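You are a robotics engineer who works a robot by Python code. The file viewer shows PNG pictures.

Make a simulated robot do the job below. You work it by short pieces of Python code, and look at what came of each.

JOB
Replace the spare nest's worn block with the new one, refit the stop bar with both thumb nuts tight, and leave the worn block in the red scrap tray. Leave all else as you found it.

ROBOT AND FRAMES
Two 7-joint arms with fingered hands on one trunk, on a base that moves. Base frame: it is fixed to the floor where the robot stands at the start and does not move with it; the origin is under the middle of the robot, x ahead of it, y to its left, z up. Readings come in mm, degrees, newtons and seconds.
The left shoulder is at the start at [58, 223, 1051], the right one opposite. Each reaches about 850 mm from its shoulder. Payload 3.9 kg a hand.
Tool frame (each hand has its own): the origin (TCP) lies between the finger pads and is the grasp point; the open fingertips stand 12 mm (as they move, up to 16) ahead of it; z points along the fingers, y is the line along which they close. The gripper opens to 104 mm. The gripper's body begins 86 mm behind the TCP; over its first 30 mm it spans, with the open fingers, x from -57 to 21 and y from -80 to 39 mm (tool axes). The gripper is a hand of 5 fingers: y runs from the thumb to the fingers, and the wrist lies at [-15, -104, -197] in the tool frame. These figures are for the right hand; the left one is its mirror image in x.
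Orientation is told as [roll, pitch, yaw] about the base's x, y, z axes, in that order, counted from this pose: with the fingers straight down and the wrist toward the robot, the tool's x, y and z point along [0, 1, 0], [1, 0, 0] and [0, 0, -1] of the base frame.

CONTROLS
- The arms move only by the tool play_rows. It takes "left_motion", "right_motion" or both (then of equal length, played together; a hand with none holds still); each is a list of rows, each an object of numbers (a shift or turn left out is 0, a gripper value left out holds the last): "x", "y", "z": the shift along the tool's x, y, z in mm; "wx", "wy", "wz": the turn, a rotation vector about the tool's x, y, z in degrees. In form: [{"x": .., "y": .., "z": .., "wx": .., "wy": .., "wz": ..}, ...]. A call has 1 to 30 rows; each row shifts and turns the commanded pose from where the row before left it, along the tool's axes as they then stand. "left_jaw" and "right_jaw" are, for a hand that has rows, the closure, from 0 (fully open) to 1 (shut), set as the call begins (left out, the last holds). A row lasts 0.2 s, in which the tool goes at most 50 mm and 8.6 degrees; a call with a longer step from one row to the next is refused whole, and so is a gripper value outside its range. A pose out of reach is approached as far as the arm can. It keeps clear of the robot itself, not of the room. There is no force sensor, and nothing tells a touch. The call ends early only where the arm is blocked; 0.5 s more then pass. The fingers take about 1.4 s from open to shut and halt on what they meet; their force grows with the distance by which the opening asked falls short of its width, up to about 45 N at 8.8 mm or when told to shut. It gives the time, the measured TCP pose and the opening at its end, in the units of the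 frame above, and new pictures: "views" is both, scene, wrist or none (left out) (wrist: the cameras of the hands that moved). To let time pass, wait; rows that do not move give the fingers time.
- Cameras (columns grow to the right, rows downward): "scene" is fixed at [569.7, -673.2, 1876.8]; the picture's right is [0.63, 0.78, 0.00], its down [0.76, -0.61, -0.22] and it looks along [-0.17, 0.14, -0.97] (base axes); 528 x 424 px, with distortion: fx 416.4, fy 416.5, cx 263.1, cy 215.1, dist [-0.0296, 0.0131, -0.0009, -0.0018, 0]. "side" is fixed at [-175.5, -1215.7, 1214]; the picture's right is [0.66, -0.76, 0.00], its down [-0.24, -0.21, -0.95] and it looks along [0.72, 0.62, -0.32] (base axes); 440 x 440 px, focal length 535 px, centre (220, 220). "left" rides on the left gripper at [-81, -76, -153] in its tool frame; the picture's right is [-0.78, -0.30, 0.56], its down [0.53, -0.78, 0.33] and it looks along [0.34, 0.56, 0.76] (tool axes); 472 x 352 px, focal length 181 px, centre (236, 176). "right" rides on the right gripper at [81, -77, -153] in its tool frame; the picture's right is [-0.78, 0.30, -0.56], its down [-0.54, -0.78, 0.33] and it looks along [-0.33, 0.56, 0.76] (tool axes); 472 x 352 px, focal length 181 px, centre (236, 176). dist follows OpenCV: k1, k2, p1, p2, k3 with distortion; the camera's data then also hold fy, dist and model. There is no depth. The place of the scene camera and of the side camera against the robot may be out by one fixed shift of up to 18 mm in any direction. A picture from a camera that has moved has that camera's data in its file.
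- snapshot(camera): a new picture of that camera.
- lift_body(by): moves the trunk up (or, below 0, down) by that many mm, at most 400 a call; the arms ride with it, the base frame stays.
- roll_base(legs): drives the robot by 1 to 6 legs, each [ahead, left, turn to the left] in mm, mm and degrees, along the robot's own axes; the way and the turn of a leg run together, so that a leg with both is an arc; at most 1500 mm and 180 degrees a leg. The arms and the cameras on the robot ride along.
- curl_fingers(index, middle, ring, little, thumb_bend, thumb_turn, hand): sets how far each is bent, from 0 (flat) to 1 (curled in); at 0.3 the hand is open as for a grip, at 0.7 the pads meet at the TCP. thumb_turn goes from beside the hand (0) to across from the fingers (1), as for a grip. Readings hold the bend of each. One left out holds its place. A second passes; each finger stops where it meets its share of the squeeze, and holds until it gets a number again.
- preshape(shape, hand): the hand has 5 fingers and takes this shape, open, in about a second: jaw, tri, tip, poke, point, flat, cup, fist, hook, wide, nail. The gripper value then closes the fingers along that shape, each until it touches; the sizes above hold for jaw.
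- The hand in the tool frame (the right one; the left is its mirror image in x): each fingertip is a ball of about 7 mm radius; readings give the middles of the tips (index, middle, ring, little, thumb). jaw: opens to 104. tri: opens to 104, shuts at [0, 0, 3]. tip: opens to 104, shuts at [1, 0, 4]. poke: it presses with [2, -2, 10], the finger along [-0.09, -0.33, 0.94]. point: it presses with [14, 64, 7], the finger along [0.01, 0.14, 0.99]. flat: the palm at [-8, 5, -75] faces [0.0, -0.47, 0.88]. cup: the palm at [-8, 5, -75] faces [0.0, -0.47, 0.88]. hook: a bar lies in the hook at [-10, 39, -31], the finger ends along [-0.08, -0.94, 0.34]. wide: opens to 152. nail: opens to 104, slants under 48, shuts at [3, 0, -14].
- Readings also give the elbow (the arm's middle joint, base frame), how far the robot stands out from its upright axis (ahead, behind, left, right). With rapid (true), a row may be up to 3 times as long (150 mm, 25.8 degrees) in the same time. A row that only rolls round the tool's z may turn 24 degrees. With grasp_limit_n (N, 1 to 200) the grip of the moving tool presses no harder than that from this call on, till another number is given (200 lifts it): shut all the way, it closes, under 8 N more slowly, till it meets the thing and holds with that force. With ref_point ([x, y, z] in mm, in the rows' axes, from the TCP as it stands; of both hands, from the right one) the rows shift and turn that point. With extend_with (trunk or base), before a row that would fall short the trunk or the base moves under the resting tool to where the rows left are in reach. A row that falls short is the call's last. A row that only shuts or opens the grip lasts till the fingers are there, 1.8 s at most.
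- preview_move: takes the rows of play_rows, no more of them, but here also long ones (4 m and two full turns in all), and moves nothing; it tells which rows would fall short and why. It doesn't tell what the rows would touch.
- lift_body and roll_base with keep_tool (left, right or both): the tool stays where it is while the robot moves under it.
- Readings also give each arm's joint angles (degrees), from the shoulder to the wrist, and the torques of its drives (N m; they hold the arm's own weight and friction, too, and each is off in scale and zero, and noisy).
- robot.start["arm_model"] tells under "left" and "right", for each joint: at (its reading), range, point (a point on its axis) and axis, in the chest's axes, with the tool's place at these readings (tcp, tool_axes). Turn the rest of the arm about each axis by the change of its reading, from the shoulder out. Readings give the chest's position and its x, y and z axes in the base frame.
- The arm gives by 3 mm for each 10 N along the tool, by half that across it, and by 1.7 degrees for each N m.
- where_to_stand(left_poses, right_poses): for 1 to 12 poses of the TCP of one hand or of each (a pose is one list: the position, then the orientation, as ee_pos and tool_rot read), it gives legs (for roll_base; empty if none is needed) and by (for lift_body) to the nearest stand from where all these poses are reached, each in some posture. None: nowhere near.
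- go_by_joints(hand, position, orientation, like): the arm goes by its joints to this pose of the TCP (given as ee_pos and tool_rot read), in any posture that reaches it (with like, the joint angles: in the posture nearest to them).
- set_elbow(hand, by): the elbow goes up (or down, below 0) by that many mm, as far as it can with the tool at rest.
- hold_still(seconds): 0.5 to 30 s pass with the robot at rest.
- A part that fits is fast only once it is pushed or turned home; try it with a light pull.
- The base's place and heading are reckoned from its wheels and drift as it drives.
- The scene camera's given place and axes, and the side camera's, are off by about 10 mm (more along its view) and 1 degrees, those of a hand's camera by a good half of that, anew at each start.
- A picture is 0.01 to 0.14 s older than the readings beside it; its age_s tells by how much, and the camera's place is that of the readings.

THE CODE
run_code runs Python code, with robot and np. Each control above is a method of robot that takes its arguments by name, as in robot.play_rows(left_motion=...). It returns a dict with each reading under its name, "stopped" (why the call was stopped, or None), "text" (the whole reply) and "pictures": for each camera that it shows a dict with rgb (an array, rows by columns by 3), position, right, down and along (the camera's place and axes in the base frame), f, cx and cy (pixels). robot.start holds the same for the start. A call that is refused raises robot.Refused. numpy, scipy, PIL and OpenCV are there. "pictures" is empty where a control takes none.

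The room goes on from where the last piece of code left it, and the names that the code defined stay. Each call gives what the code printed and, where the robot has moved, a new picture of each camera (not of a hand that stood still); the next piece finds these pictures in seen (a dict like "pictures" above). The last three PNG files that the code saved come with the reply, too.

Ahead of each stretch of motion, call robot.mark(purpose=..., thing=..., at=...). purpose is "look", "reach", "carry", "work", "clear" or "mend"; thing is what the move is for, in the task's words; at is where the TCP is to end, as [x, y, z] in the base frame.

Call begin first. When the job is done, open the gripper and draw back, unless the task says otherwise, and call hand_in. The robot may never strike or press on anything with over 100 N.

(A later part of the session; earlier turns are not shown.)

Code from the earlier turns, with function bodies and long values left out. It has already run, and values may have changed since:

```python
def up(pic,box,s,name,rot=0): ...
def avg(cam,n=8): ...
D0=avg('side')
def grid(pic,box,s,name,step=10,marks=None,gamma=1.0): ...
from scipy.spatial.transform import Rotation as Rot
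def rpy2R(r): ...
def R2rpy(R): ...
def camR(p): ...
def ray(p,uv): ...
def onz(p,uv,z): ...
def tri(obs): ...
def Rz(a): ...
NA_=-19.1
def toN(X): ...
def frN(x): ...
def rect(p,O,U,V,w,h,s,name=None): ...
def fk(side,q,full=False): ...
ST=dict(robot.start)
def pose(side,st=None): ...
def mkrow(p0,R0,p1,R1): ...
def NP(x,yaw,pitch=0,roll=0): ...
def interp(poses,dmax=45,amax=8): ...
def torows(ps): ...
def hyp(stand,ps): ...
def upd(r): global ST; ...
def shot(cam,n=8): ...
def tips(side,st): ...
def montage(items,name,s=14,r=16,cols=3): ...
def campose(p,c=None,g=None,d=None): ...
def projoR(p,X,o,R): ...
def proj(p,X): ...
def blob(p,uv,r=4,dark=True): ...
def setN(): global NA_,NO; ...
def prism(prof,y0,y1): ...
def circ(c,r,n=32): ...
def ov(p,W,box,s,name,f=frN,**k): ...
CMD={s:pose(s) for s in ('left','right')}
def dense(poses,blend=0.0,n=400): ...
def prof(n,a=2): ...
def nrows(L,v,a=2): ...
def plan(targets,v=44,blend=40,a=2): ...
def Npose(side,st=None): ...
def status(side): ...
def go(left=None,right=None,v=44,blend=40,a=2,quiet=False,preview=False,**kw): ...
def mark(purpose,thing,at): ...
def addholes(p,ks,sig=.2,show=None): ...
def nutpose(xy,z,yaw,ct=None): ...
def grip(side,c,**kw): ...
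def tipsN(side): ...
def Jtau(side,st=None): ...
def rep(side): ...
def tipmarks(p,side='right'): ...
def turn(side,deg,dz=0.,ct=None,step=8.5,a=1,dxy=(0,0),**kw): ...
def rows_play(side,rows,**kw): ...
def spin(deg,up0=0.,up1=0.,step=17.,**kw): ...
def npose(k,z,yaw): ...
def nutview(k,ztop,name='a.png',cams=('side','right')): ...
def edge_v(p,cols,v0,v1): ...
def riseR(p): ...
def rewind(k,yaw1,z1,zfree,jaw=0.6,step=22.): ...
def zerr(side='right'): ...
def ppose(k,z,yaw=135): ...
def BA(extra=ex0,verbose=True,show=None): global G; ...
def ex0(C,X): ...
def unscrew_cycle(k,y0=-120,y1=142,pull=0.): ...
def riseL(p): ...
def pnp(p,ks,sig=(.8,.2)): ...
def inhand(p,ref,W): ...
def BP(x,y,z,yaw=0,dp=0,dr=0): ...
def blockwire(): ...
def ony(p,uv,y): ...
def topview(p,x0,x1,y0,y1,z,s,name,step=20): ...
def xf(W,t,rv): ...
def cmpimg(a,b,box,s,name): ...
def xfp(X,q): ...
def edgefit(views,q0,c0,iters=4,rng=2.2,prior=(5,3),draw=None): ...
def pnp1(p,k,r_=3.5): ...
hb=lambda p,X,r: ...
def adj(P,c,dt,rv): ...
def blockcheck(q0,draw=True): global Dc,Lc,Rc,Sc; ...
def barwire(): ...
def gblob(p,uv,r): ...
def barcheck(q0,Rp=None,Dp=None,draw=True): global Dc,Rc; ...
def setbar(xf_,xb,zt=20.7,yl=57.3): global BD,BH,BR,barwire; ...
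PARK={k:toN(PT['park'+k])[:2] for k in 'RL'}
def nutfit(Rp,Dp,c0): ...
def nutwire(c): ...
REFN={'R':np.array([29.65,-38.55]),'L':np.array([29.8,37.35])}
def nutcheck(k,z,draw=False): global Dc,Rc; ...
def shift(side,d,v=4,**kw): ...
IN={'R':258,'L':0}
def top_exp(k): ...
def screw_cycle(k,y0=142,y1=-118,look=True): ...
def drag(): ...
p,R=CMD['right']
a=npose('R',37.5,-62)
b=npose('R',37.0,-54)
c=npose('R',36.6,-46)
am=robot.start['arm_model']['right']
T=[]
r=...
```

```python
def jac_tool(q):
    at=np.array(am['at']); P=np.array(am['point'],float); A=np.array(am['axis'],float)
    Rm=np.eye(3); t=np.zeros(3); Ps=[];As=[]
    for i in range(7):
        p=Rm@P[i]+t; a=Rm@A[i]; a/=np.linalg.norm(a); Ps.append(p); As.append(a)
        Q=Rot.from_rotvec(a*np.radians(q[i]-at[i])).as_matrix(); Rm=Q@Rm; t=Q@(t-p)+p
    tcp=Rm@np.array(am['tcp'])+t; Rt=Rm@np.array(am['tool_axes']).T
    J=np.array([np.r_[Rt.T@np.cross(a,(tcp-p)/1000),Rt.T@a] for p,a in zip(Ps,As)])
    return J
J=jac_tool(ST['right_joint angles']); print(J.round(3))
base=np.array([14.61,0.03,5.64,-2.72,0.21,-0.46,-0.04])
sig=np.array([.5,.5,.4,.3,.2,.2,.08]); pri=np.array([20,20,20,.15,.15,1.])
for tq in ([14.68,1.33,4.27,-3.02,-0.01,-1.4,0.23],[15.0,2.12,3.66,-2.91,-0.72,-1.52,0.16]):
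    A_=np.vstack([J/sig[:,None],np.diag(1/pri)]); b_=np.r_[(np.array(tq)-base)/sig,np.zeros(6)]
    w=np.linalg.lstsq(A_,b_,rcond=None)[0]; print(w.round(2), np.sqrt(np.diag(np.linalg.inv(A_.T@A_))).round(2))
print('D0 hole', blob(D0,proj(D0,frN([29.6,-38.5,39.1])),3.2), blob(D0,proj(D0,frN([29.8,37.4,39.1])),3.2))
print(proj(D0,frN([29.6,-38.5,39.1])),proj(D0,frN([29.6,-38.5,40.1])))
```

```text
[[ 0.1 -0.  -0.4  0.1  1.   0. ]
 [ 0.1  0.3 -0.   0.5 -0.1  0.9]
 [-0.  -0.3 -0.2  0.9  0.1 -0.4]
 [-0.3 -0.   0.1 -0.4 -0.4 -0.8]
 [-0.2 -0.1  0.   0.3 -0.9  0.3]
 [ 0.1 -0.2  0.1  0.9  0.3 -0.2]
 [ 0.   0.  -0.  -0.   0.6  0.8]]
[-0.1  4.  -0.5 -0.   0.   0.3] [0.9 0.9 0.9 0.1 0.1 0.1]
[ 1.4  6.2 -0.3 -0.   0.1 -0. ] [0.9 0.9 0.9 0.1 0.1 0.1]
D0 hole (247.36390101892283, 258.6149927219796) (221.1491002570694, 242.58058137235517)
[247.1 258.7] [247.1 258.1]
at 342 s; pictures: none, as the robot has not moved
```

```python
np.set_printoptions(precision=2,suppress=True,linewidth=160)
def sidez(k):
    Dc=shot('side',8); ref={'R':(247.364,258.615),'L':(221.149,242.581)}[k]
    b=blob(Dc,ref,3.2); per=(proj(D0,frN([*REFN[k],39.1]))-proj(D0,frN([*REFN[k],40.1])))[1]
    print('  side: hole',np.round(b,2),'above start by',round((ref[1]-b[1])/per,2),'mm'); return Dc
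BIAS=np.array([0.4,0.9,0.])
mark('work','right thumb nut',npose('R',36.6,-118)[0])
rewind('R',-45,36.4,38.5,jaw=0.65); rep('right'); Dc=sidez('R')
grip('right',1.0,grasp_limit_n=28); rep('right'); print(drag())
for i in range(2):
    turn('right',-24,0,ct=np.array([-0.5,0.5,0])); rep('right'); print(drag())
```

```text
right t 344.3 N [ 30.69 -34.27  38.33] rpy [-0.2, 0.0, -45.32] err [-0.01, 2.73, 1.93] [-0.14, 0.14, -0.32] w 36.1
  tips [[9.7, 24.8, 3.0], [-9.2, 26.4, 3.9], [1.0, -24.8, 2.6]] 
  N [[55.0, -45.1, 35.3], [42.7, -59.5, 34.5], [14.0, -15.9, 35.7]] 
  tq [11.95, -0.52, 5.31, -2.14, -0.33, -0.27, -0.01] q [132.3, 29.9, -120.5, 115.3, 74.1, -77.1, 109.4]
  side: hole [247.11 258.61] above start by 0.01 mm
right t 345.7 N [ 28.24 -35.15  37.33] rpy [-0.1, 0.2, -45.42] err [-2.46, 1.85, 0.93] [0.07, 0.21, -0.42] w 25.8
  tips [[8.8, 21.4, 3.1], [-9.3, 21.1, 2.4], [-0.5, -14.6, 1.3]] 
  N [[49.5, -44.2, 34.1], [36.4, -56.7, 34.9], [17.6, -25.1, 36.1]] 
  tq [13.32, -0.94, 5.85, -3.12, -1.17, -0.37, 0.12] q [132.2, 30.0, -120.6, 115.5, 74.0, -77.2, 109.8]
([8.8, -9.3, -0.5], 0.2)
right t 347.0 N [ 30.03 -34.51  37.53] rpy [-0.2, 0.1, -69.32] err [-0.95, 2.55, 1.13] [0.02, 0.22, -0.32] w 20.1
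  tips [[8.8, 18.9, 3.4], [-6.6, 20.4, 2.5], [-6.2, -14.2, 1.9]] 
  N [[44.9, -49.1, 34.1], [31.1, -55.9, 35.0], [19.2, -23.4, 35.7]] 
  tq [13.84, 0.56, 5.15, -3.03, -0.67, -0.92, 0.1] q [132.0, 22.2, -120.3, 108.1, 84.2, -88.4, 128.0]
([8.8, -6.6, -6.2], 7.3)
right t 348.2 N [ 27.59 -34.21  36.43] rpy [-0.3, 0.2, -93.02] err [-3.63, 3.02, 0.03] [0.22, 0.29, -0.02] w 19.1
  tips [[10.9, 19.6, 3.0], [-9.6, 14.9, 2.7], [-5.8, -12.5, 2.1]] 
  N [[37.4, -54.3, 33.3], [17.2, -48.6, 33.7], [22.4, -21.4, 34.4]] 
  tq [14.89, 0.96, 5.59, -4.12, -0.79, -0.91, 0.42] q [129.1, 16.8, -119.3, 98.0, 94.8, -98.1, 143.5]
([10.9, -9.6, -5.8], 6.5)
at 348 s; pictures: scene, right, side
```

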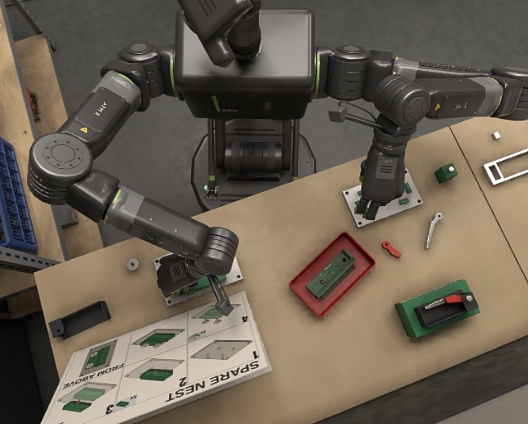

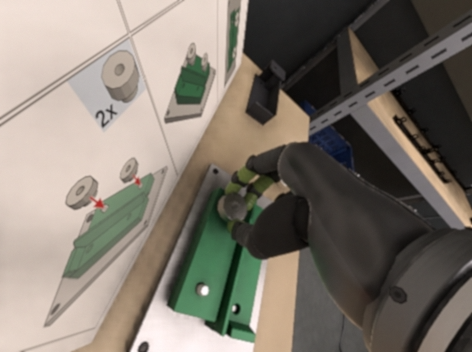

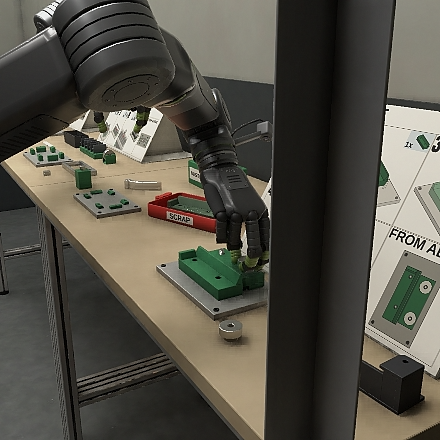

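```python
Dpre=Dc
turn('right',-23,0,ct=np.array([-0.5,0.5,0])); rep('right'); print(drag())
def wrench(tq,base,q):
    J=jac_tool(q); A_=np.vstack([J/sig[:,None],np.diag(1/pri)]); b_=np.r_[(np.array(tq)-np.array(base))/sig,np.zeros(6)]
    return np.linalg.lstsq(A_,b_,rcond=None)[0].round(2)
print(wrench(ST['right_joint torques'],base,ST['right_joint angles']))
```

```text
right t 349.5 N [ 22.25 -31.44  35.43] rpy [-0.8, -0.5, -116.82] err [-9.11, 6.04, -0.97] [-0.09, 0.94, -0.82] w 12.5
  tips [[7.4, 19.1, 4.0], [-9.8, 4.6, 0.1], [-7.8, -2.3, -1.1]] 
  N [[20.2, -51.8, 31.5], [11.4, -31.1, 35.5], [16.4, -25.9, 36.6]] 
  tq [18.04, 2.99, 4.52, -7.49, -3.77, 0.66, 0.48] q [127.1, 12.4, -120.2, 87.3, 106.7, -105.3, 158.5]
([7.4, -9.8, -7.8], 6.6)
[18.34  2.15 -1.49  0.06 -0.02 -0.18]
at 350 s; pictures: scene, right, side
```

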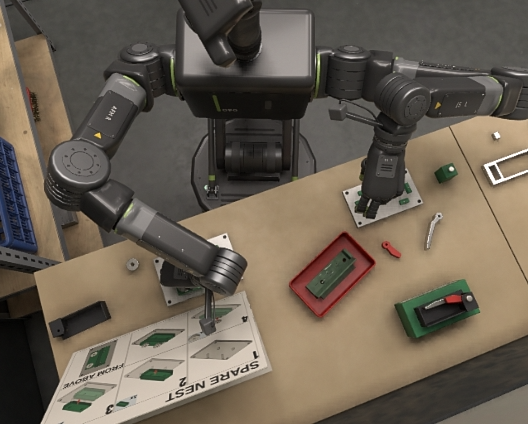

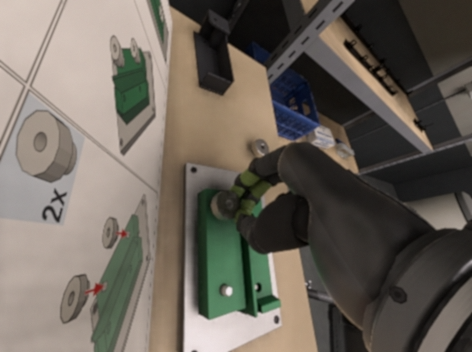

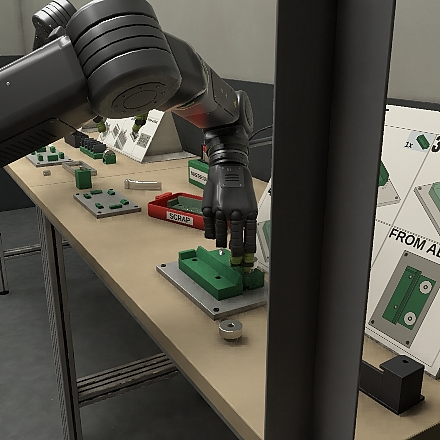

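```python
mark('mend','right thumb nut',npose('R',36.4,-72)[0])
p,R=CMD['right']
a=(p+Rz(NA_)@np.array([-7.5,4.0,4.0]),R); b=(p+Rz(NA_)@np.array([-7.0,3.5,13.0]),R)
rows_play('right',[mkrow(p,R,*a),mkrow(*a,*b)],right_jaw=0.8); rep('right')
go(right=[npose('R',49,-90),npose('R',46,-52),npose('R',36.0,-45)],v=30,blend=4,right_jaw=0.63); rep('right'); Dc=sidez('R')
montage([(p_,(247,260),[]) for p_ in (D0,Dpre,Dc)],'a.png',s=14,r=16,cols=3)
```

```text
right t 350.6 N [ 22.21 -32.52  49.83] rpy [-0.2, -0.2, -116.82] err [-2.16, 1.46, 0.43] [-0.09, 0.27, -0.82] w 21.5
  tips [[9.1, 16.8, 4.2], [-9.0, 17.9, 3.9], [0.6, -19.8, 3.2]] 
  N [[22.7, -51.6, 45.7], [6.1, -44.4, 46.0], [31.7, -15.1, 46.6]] 
  tq [14.83, 1.41, 4.78, -2.77, -0.3, -0.56, 0.0] q [128.7, 13.1, -119.2, 88.1, 107.2, -106.3, 158.6]
right t 354.4 N [ 29.65 -32.84  37.73] rpy [0.1, 0.4, -45.62] err [-1.05, 4.16, 1.73] [0.35, 0.21, -0.62] w 36.7
  tips [[8.4, 25.5, 4.4], [-9.0, 26.7, 3.7], [2.1, -24.9, 3.7]] 
  N [[53.5, -45.2, 33.2], [41.9, -58.2, 33.8], [13.7, -13.6, 34.2]] 
  tq [11.66, -0.58, 5.04, -1.32, -0.2, -0.49, -0.18] q [132.7, 30.1, -120.5, 115.4, 74.5, -77.0, 109.6]
  side: hole [247.1  258.65] above start by -0.05 mm
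at 354 s; pictures: scene, right, side, a.png
```

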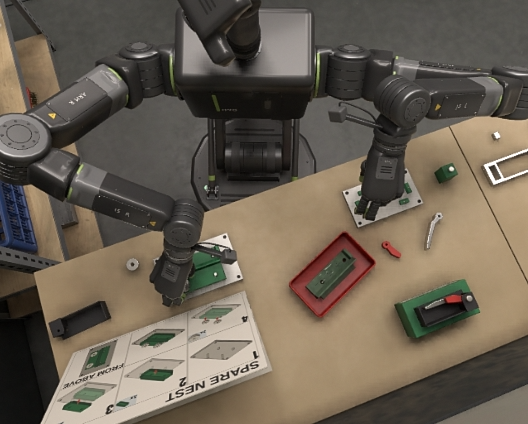

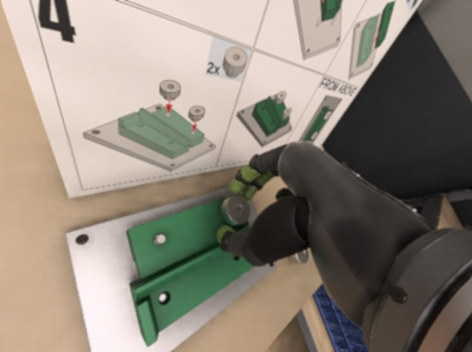

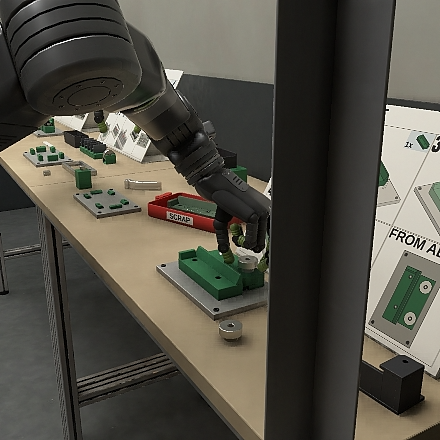

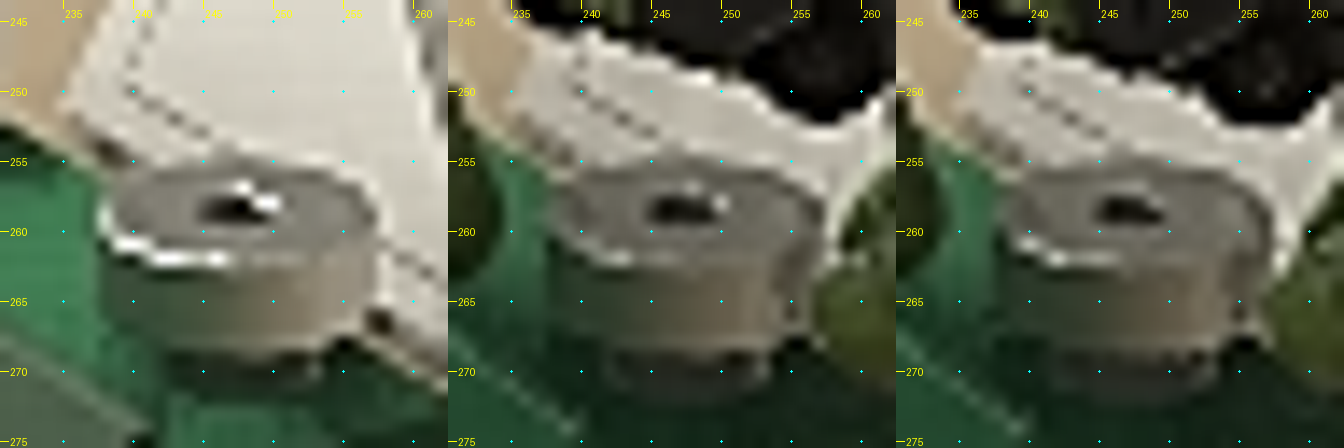

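```python
mark('work','right thumb nut',npose('R',36.0,-73)[0])
shift('right',[0.3,-1.5,0],right_jaw=1.0,grasp_limit_n=28)
grip('right',1.0); rep('right'); print(drag())
turn('right',-28,0,ct=np.array([-0.5,0.5,0])); rep('right'); print(drag())
```

```text
right t 355.1 N [ 29.63 -36.35  36.83] rpy [-0.0, 0.3, -45.52] err [-1.37, 2.15, 0.83] [0.21, 0.21, -0.52] w 24.8
right t 355.9 N [ 29.59 -35.94  36.63] rpy [0.0, 0.2, -45.52] err [-1.41, 2.56, 0.63] [0.14, 0.14, -0.52] w 21.2
  tips [[8.7, 17.7, 4.6], [-9.9, 18.7, 3.8], [-0.1, -17.6, 1.1]] 
  N [[48.2, -42.5, 32.0], [35.6, -56.2, 32.8], [17.2, -23.5, 35.6]] 
  tq [13.27, -1.2, 5.8, -1.94, -0.36, -0.4, -0.03] q [132.6, 30.3, -120.7, 115.4, 74.1, -76.8, 109.5]
([8.7, -9.9, -0.1], -0.5)
right t 357.4 N [ 28.85 -37.16  35.53] rpy [0.1, 0.3, -73.62] err [-2.48, 1.42, -0.47] [0.32, -0.01, -0.62] w 18.9
  tips [[9.9, 17.1, 3.5], [-9.8, 15.7, 3.3], [-3.4, -16.5, 1.8]] 
  N [[43.2, -50.8, 32.0], [23.9, -55.0, 32.1], [20.9, -22.3, 33.8]] 
  tq [14.25, 0.09, 5.14, -3.51, -0.69, -0.92, 0.13] q [130.7, 21.6, -120.0, 106.6, 85.3, -90.1, 130.9]
([9.9, -9.8, -3.4], 3.4)
at 357 s; pictures: scene, right, side
```

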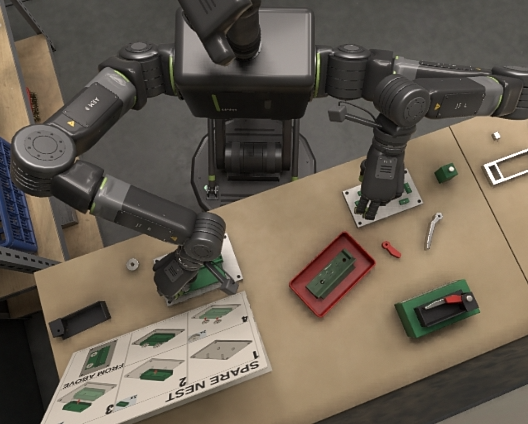

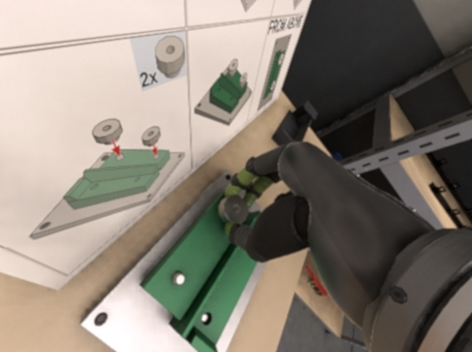

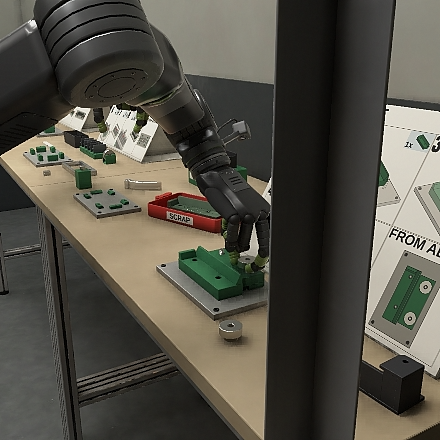

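```python
mark('work','right thumb nut',npose('R',36.0,-100)[0])
for i in range(2):
    turn('right',-13,0,ct=np.array([-0.5,0.5,0])); rep('right'); print(drag())
    if drag()[1]>6: break
```

```text
right t 358.3 N [ 27.07 -38.11  37.43] rpy [-0.2, -0.1, -86.32] err [-4.39, 0.56, 1.43] [-0.11, 0.19, -0.32] w 17.9
  tips [[8.8, 17.4, 4.3], [-9.6, 14.3, 2.5], [-5.1, -16.6, 2.3]] 
  N [[37.0, -54.9, 33.1], [18.4, -53.0, 35.0], [20.9, -21.9, 35.1]] 
  tq [15.18, -0.01, 6.26, -4.72, -1.09, -0.29, 0.37] q [130.5, 17.9, -120.7, 101.2, 91.9, -94.6, 139.2]
([8.8, -9.6, -5.1], 4.7)
right t 359.3 N [ 28.4  -36.47  36.63] rpy [-0.3, -0.2, -98.82] err [-3.18, 2.32, 0.63] [-0.15, 0.33, 0.18] w 17.0
  tips [[12.2, 16.7, 4.7], [-10.1, 13.2, 1.8], [-6.1, -15.8, 0.7]] 
  N [[37.9, -54.9, 31.9], [16.4, -48.0, 34.9], [24.8, -19.9, 35.9]] 
  tq [16.05, 0.91, 5.54, -5.15, -1.56, -0.33, 0.57] q [128.8, 15.3, -120.3, 95.2, 97.7, -99.4, 147.0]
([12.2, -10.1, -6.1], 7.1)
at 359 s; pictures: scene, right, side
```

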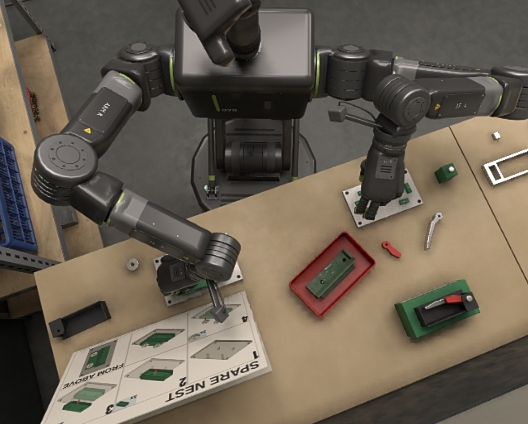

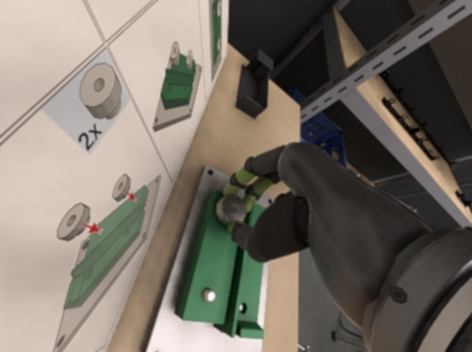

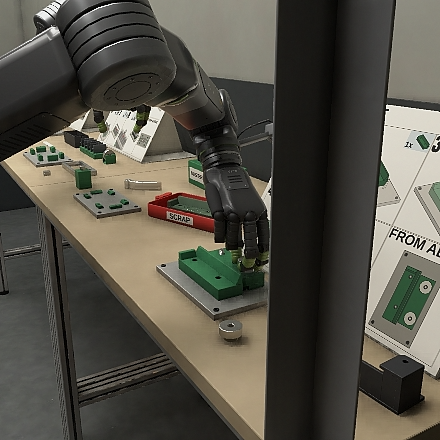

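```python
print(wrench(ST['right_joint torques'],[14.69,0.98,4.19,-2.94,-0.04,-1.49,-0.02],ST['right_joint angles']))
mark('clear','right thumb nut',npose('R',50,-99)[0])
p,R=CMD['right']; a=(p+Rz(NA_)@np.array([-1.5,0.5,0.5]),R)
rows_play('right',[mkrow(p,R,*a),{}],right_jaw=0.57)
BIAS=np.array([1.3,-1.5,0.])
mark('reach','left thumb nut',ppose('L',24,135)[0])
W=[NP([29,-38,56],-92),NP([-10,-85,66],15),NP([-55,-135,50],115),ppose('L',24,135)]
go(right=W,v=44,blend=12); rep('right'); print(ST['right_elbow'], toN(np.array(ST['right_elbow'])))
Rc=shot('right',8);Dc=shot('side',6); sidez('R')
c=[*PARK['L'],6.5]
montage([(p,proj(p,frN(c)),[proj(p,frN(w)) for w in nutwire(c)[:1]]) for p in (Dc,Rc)],'a.png',s=10,r=35,cols=2)
```

```text
[ 8.57 -1.75 -0.54 -0.02  0.06  0.31]
right t 361.0 N [ 27.91 -37.49  37.13] rpy [-0.2, 0.1, -99.72] err [-2.16, 0.8, 0.63] [0.13, 0.18, -0.72] w 44.7
right t 368.9 N [ -64.77 -139.77   25.33] rpy [0.0, -0.4, 134.18] err [-3.27, 3.92, 1.33] [0.28, 0.28, -0.82] w 44.9
  tips [[9.4, 29.5, 3.6], [-8.8, 28.9, 3.7], [0.4, -31.4, 3.2]] 
  N [[-92.1, -125.2, 21.9], [-78.6, -112.9, 21.8], [-43.2, -162.6, 21.9]] 
  tq [13.97, -0.81, 6.35, -1.1, 0.64, -0.33, 0.05] q [111.9, 46.2, -103.4, 80.4, 131.5, -106.3, -118.3]
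[23.5, -864.3, 1093.8] [-280.63 -249.05  233.63]
  side: hole [252.31 262.62] above start by -6.37 mm
at 369 s; pictures: scene, right, side, a.png
```

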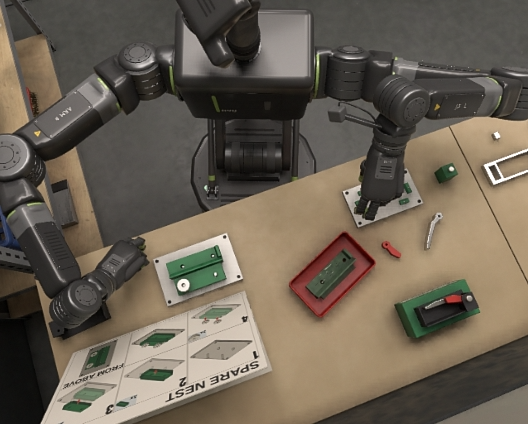

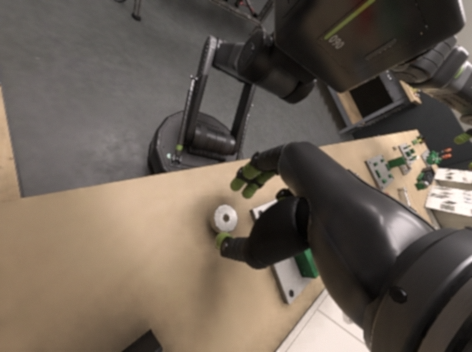

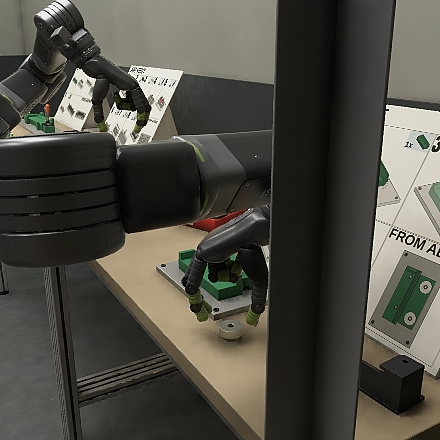

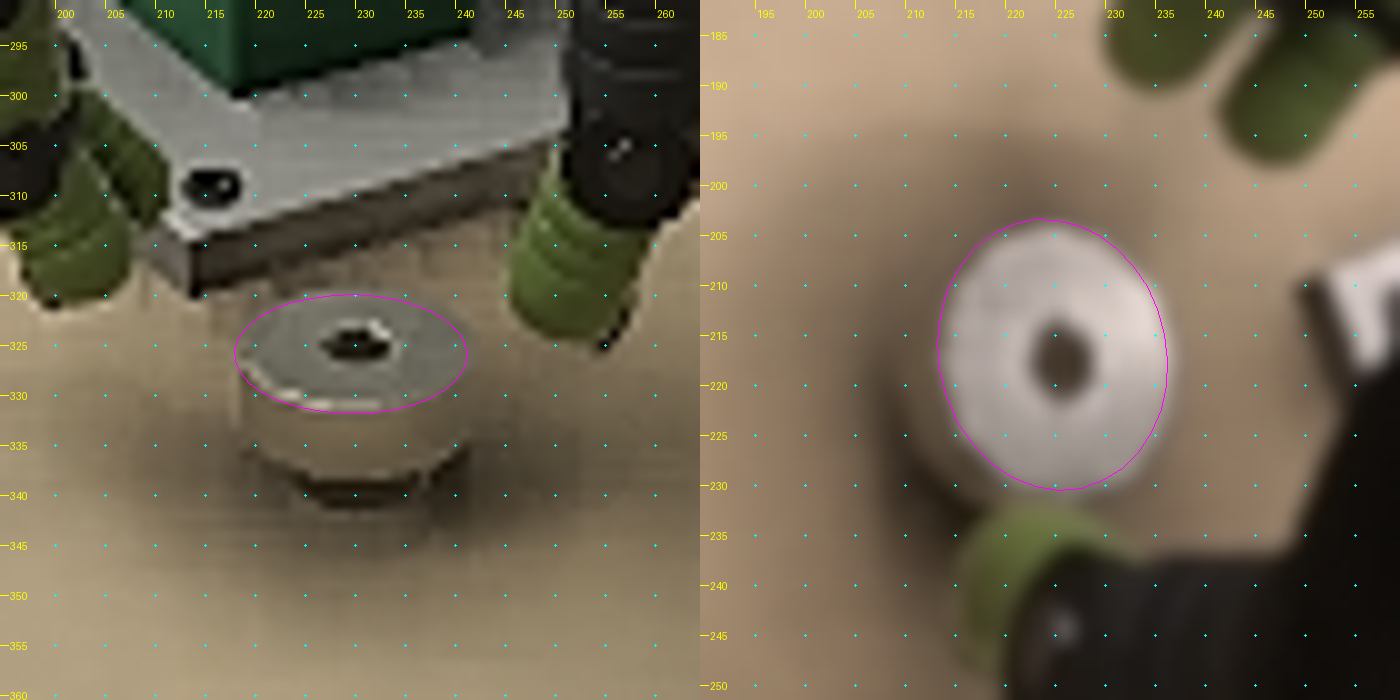

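```python
BIAS=np.array([2.2,-2.6,0.])
mark('reach','left thumb nut',ppose('L',4.8,135)[0])
go(right=[ppose('L',4.6,135)],v=14,a=1); rep('right')
grip('right',1.0,grasp_limit_n=12); rep('right')
Rc=shot('right',8);Dc=shot('side',6)
c=[*PARK['L'],6.5]
montage([(p,proj(p,frN(c)),[proj(p,frN(w)) for w in nutwire(c)[:1]]) for p in (Dc,Rc)],'a.png',s=10,r=35,cols=2)
```

```text
right t 369.9 N [ -63.71 -140.35    6.13] rpy [0.0, -0.4, 134.08] err [-3.12, 4.44, 1.53] [0.29, 0.28, -0.92] w 44.9
  tips [[9.4, 29.5, 3.6], [-8.8, 28.9, 3.7], [0.4, -31.4, 3.2]] 
  N [[-91.0, -125.7, 2.7], [-77.5, -113.5, 2.6], [-42.2, -163.2, 2.7]] 
  tq [14.02, -0.56, 6.55, -1.19, 0.57, -0.54, -0.05] q [110.8, 46.0, -105.3, 80.2, 130.8, -104.0, -119.9]
right t 371.4 N [ -64.55 -141.29    5.33] rpy [0.0, -0.4, 134.08] err [-3.95, 3.5, 0.73] [0.29, 0.28, -0.92] w 21.6
  tips [[8.9, 15.5, 4.1], [-8.8, 18.3, 3.5], [-0.2, -19.9, 3.4]] 
  N [[-81.7, -136.3, 1.3], [-71.0, -122.0, 2.0], [-50.6, -155.4, 1.8]] 
  tq [13.87, -1.66, 6.4, -1.38, 0.6, -0.36, -0.03] q [110.8, 46.0, -105.3, 80.2, 130.8, -104.1, -119.9]
at 371 s; pictures: scene, right, side, a.png
```

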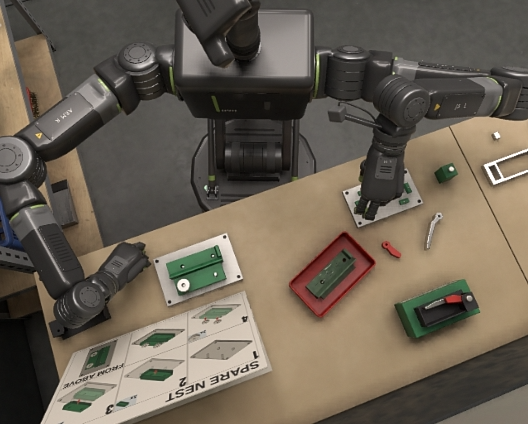

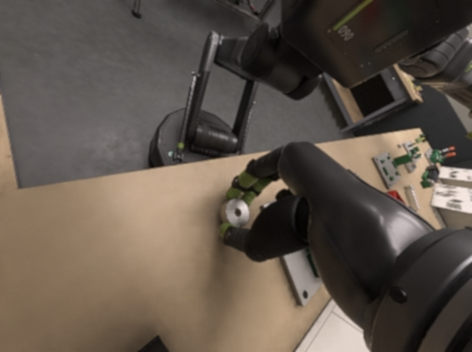

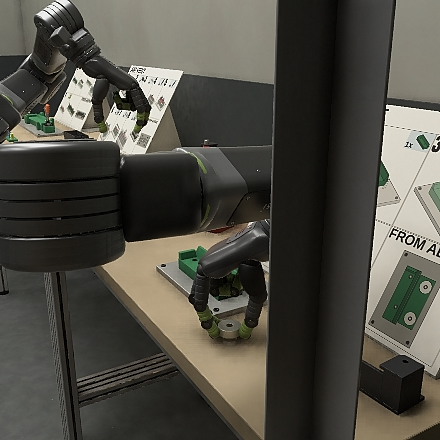

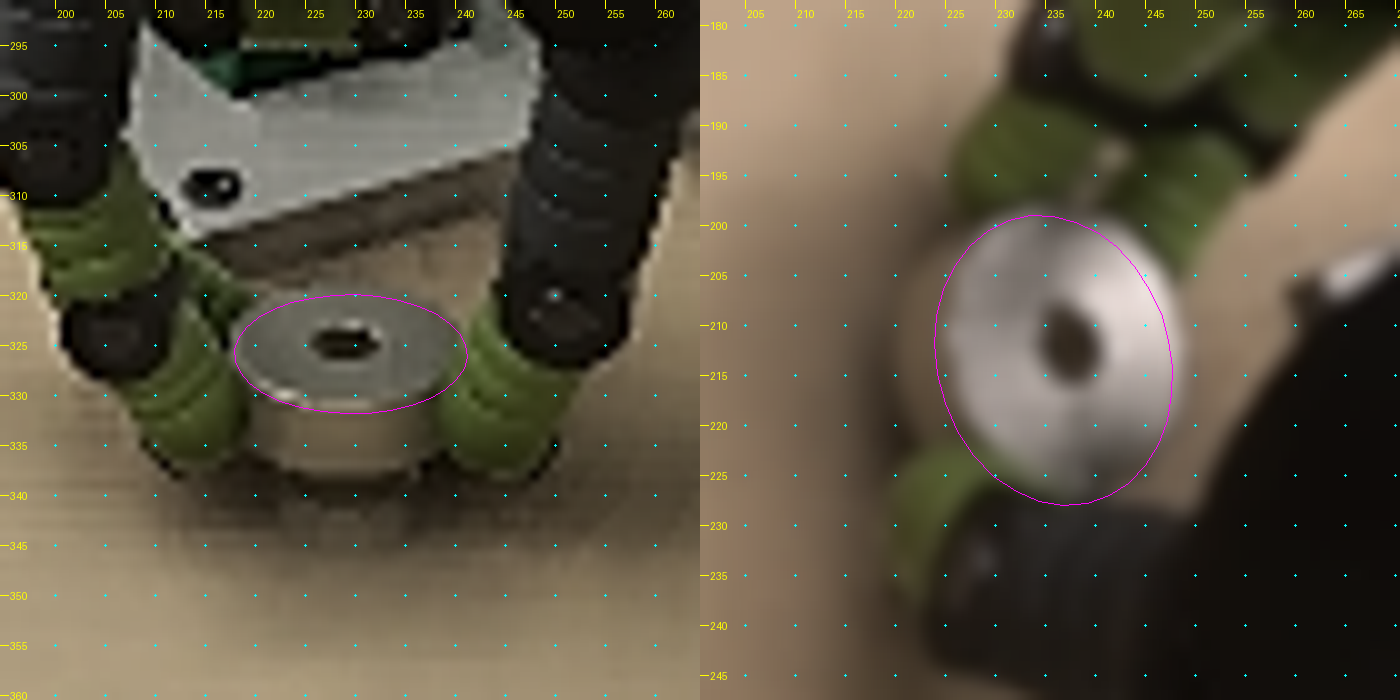

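```python
pk=CMD['right']
W0=[ppose('L',45,135)]
BIAS=np.array([1.3,-1.5,0.])
mark('carry','left thumb nut',npose('L',48.5,140)[0])
go(right=W0+[NP([-45,-110,70],136),NP([22,22,70],140),npose('L',62,140),npose('L',49.0,140)],v=36,blend=15); rep('right')
e,zt=nutcheck('L',51,draw=True)
```

```text
right t 374.6 N [30.64 37.78 49.73] rpy [-0.1, -0.1, 139.18] err [-0.96, 1.28, 0.73] [0.14, 0.01, -0.82] w 20.2
  tips [[8.9, 14.8, 4.3], [-8.8, 18.3, 3.5], [1.2, -18.5, 2.6]] 
  N [[13.6, 40.7, 45.4], [22.5, 56.4, 46.3], [43.9, 24.8, 47.1]] 
  tq [16.15, 0.78, 6.39, -1.2, 0.66, -0.37, -0.06] q [111.6, 17.6, -100.1, 67.3, 137.8, -101.4, -108.6]
pnp N [30.48, 38.33, 49.13] [-0.19, -0.16, 139.34] res [-0.03, 0.04, 0.03, -0.03]
D [221.56, 234.79] R [237.65, 212.12] nut [31.19, 38.71, 51.62] in tool [-0.76, -0.28, -2.48] res [-0.18, -0.09] [-0.16, 0.28]
  off [1.39, 1.36] top 51.62
at 375 s; pictures: scene, right, side, a.png
```

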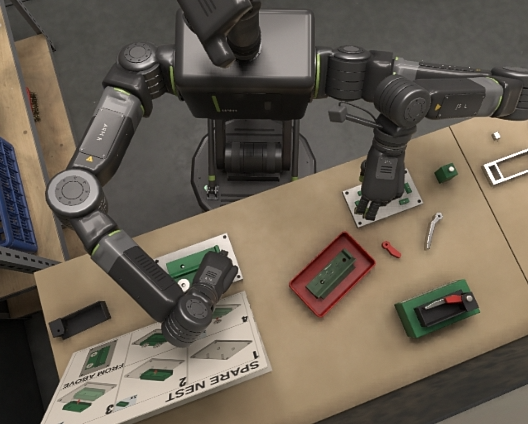

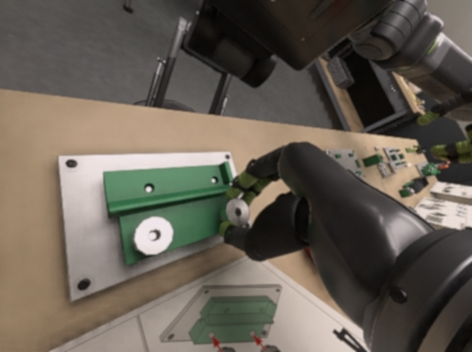

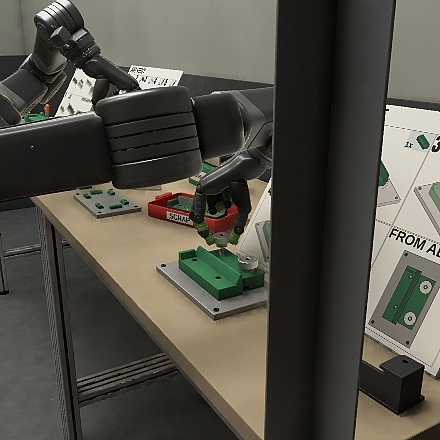

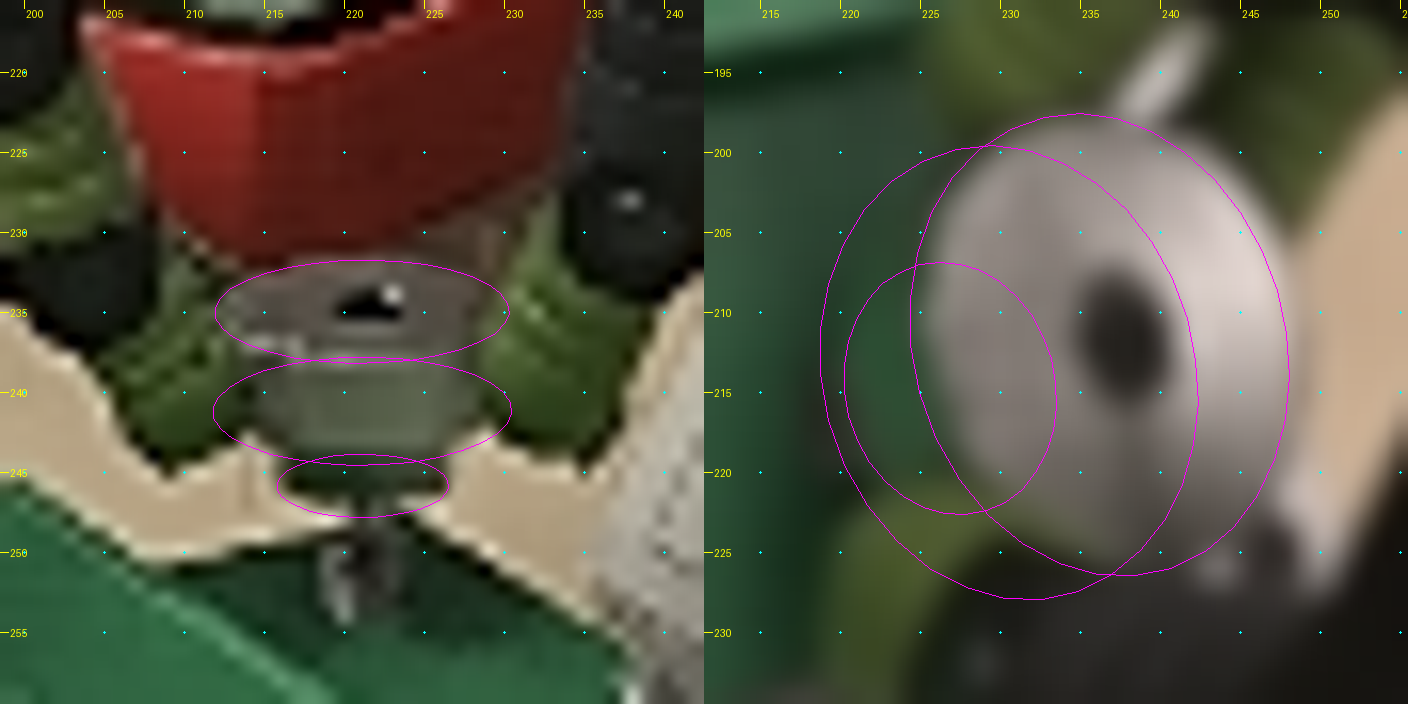

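```python
mark('carry','left thumb nut',npose('L',44.5,140)[0])
shift('right',[-e[0],-e[1],-4.2]); e,zt=nutcheck('L',47.3,draw=True)
```

```text
right t 375.5 N [29.39 37.12 44.73] rpy [-0.1, -0.1, 139.18] err [-0.82, 1.98, -0.07] [0.14, 0.01, -0.82] w 20.2
pnp N [29.32, 36.9, 44.73] [-0.09, -0.1, 139.27] res [-0.02, 0.0, 0.01, -0.0]
D [220.98, 237.89] R [237.66, 212.11] nut [29.81, 37.64, 46.84] in tool [-0.89, 0.12, -2.1] res [0.0, 0.0] [0.0, -0.0]
  off [0.01, 0.29] top 46.84
at 375 s; pictures: scene, right, side, a.png
```

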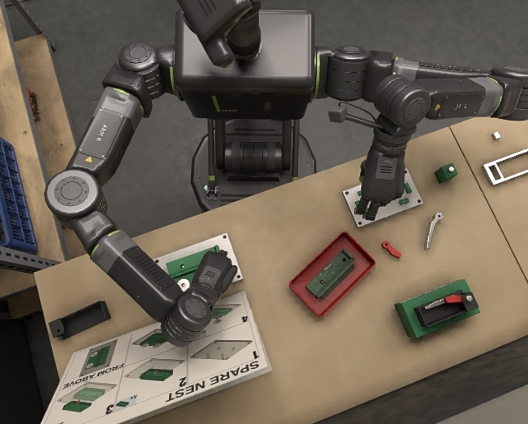

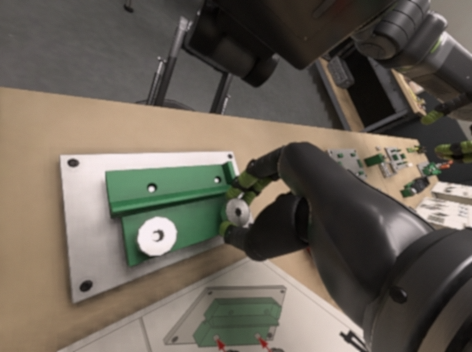

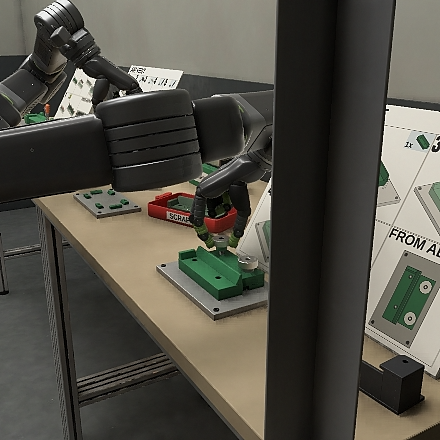

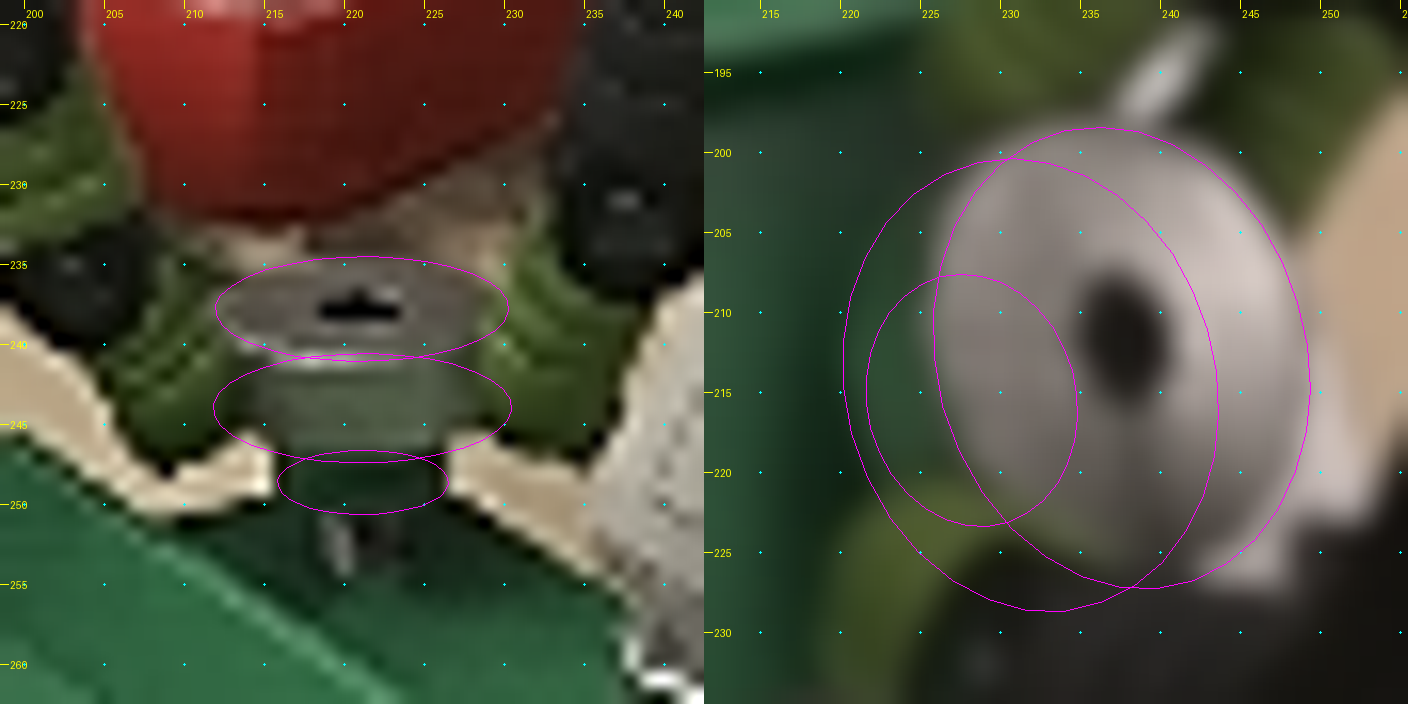

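```python
mark('carry','left thumb nut',npose('L',42,140)[0])
shift('right',[0,-0.2,-2.8]); rep('right'); e,zt=nutcheck('L',45.5,draw=True)
```

```text
right t 375.9 N [29.44 37.56 43.93] rpy [-0.1, -0.1, 139.28] err [-0.77, 2.63, 1.93] [0.14, 0.01, -0.72] w 20.2
  tips [[8.9, 14.8, 4.3], [-8.9, 16.7, 4.2], [1.2, -18.5, 2.6]] 
  N [[12.4, 40.5, 39.6], [22.6, 55.2, 39.8], [42.7, 24.6, 41.3]] 
  tq [15.43, 0.74, 6.06, -1.04, 0.62, -0.3, 0.01] q [110.9, 18.0, -100.1, 67.8, 137.3, -100.9, -108.7]
pnp N [28.2, 37.15, 44.9] [0.09, -0.11, 139.4] res [-0.05, -0.05, 0.05, 0.01]
D [221.2, 238.83] R [237.58, 211.73] nut [29.64, 36.95, 45.58] in tool [-0.78, -1.22, -0.69] res [-0.08, -0.05] [-0.08, 0.13]
  off [-0.16, -0.4] top 45.58
at 376 s; pictures: scene, side, a.png
```

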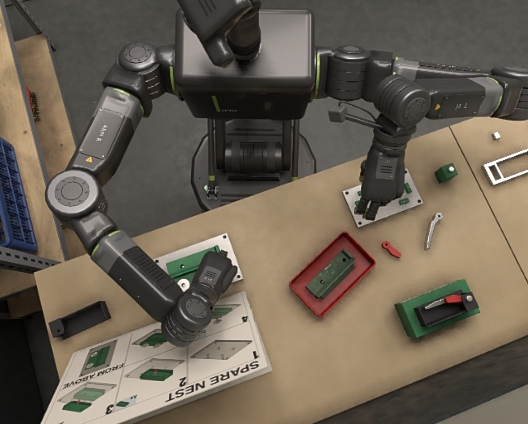

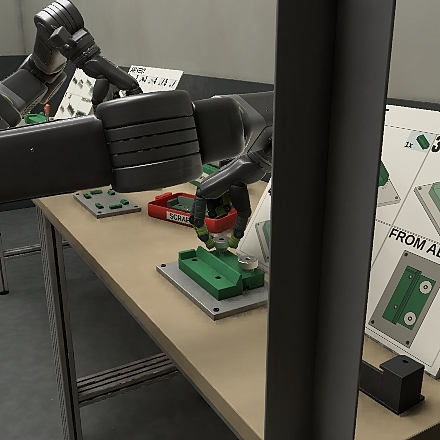

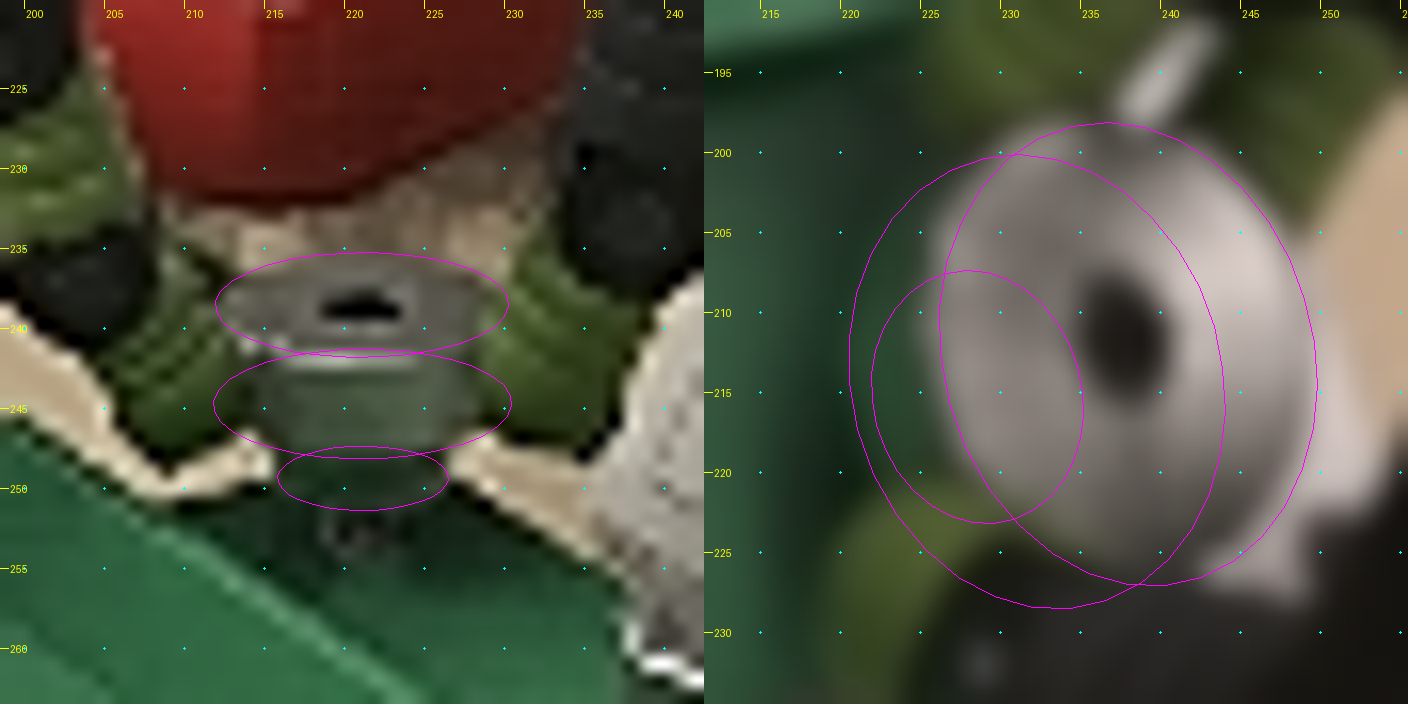

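```python
mark('work','left thumb nut',npose('L',41,-118)[0])
print(CMD['right'][0], toN(CMD['right'][0]))
turn('right',-258,-0.6,ct=np.array([-0.9,-0.8,0]),dxy=(0.2,1.0)); rep('right'); IN['L']=258
z0=pose('right')[0][2]; Rc0=shot('right',8); Dc0=shot('side',6)
shift('right',[0,0,3.6]); rep('right'); print('followed',pose('right')[0][2]-z0)
Rc1=shot('right',8); Dc1=shot('side',6)
montage([(Dc0,(221,243),[]),(Dc1,(221,243),[]),(Rc0,(237,212),[]),(Rc1,(237,212),[])],'a.png',s=11,r=25,cols=2)
```

```text
[ 411.54 -700.93  902.17] [30.21 34.94 42.  ]
right t 383.1 N [33.36 36.41 43.73] rpy [0.4, -0.1, -118.82] err [1.33, 1.43, 2.33] [-0.28, -0.3, -0.82] w 20.7
  tips [[9.2, 14.1, 2.8], [-8.4, 16.1, 2.9], [-0.2, -20.4, 2.6]] 
  N [[34.6, 19.6, 41.0], [18.3, 26.3, 40.8], [43.0, 54.4, 41.1]] 
  tq [14.43, 2.0, 4.03, -2.54, 0.36, -1.43, -0.02] q [128.8, 2.1, -120.6, 82.7, 114.7, -104.1, 164.5]
right t 383.7 N [32.74 36.93 43.93] rpy [0.2, -0.1, -118.92] err [0.72, 1.95, -1.07] [-0.18, -0.13, -0.92] w 20.3
  tips [[9.2, 14.1, 2.8], [-9.4, 16.8, 3.1], [-0.2, -20.4, 2.6]] 
  N [[34.0, 20.1, 41.2], [16.4, 26.8, 40.8], [42.4, 54.9, 41.3]] 
  tq [16.66, 3.56, 4.98, -2.78, 0.08, -2.11, 0.03] q [128.9, 2.1, -120.5, 82.7, 114.8, -104.3, 164.4]
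followed 0.20000000000004547
at 384 s; pictures: scene, right, side, a.png
```

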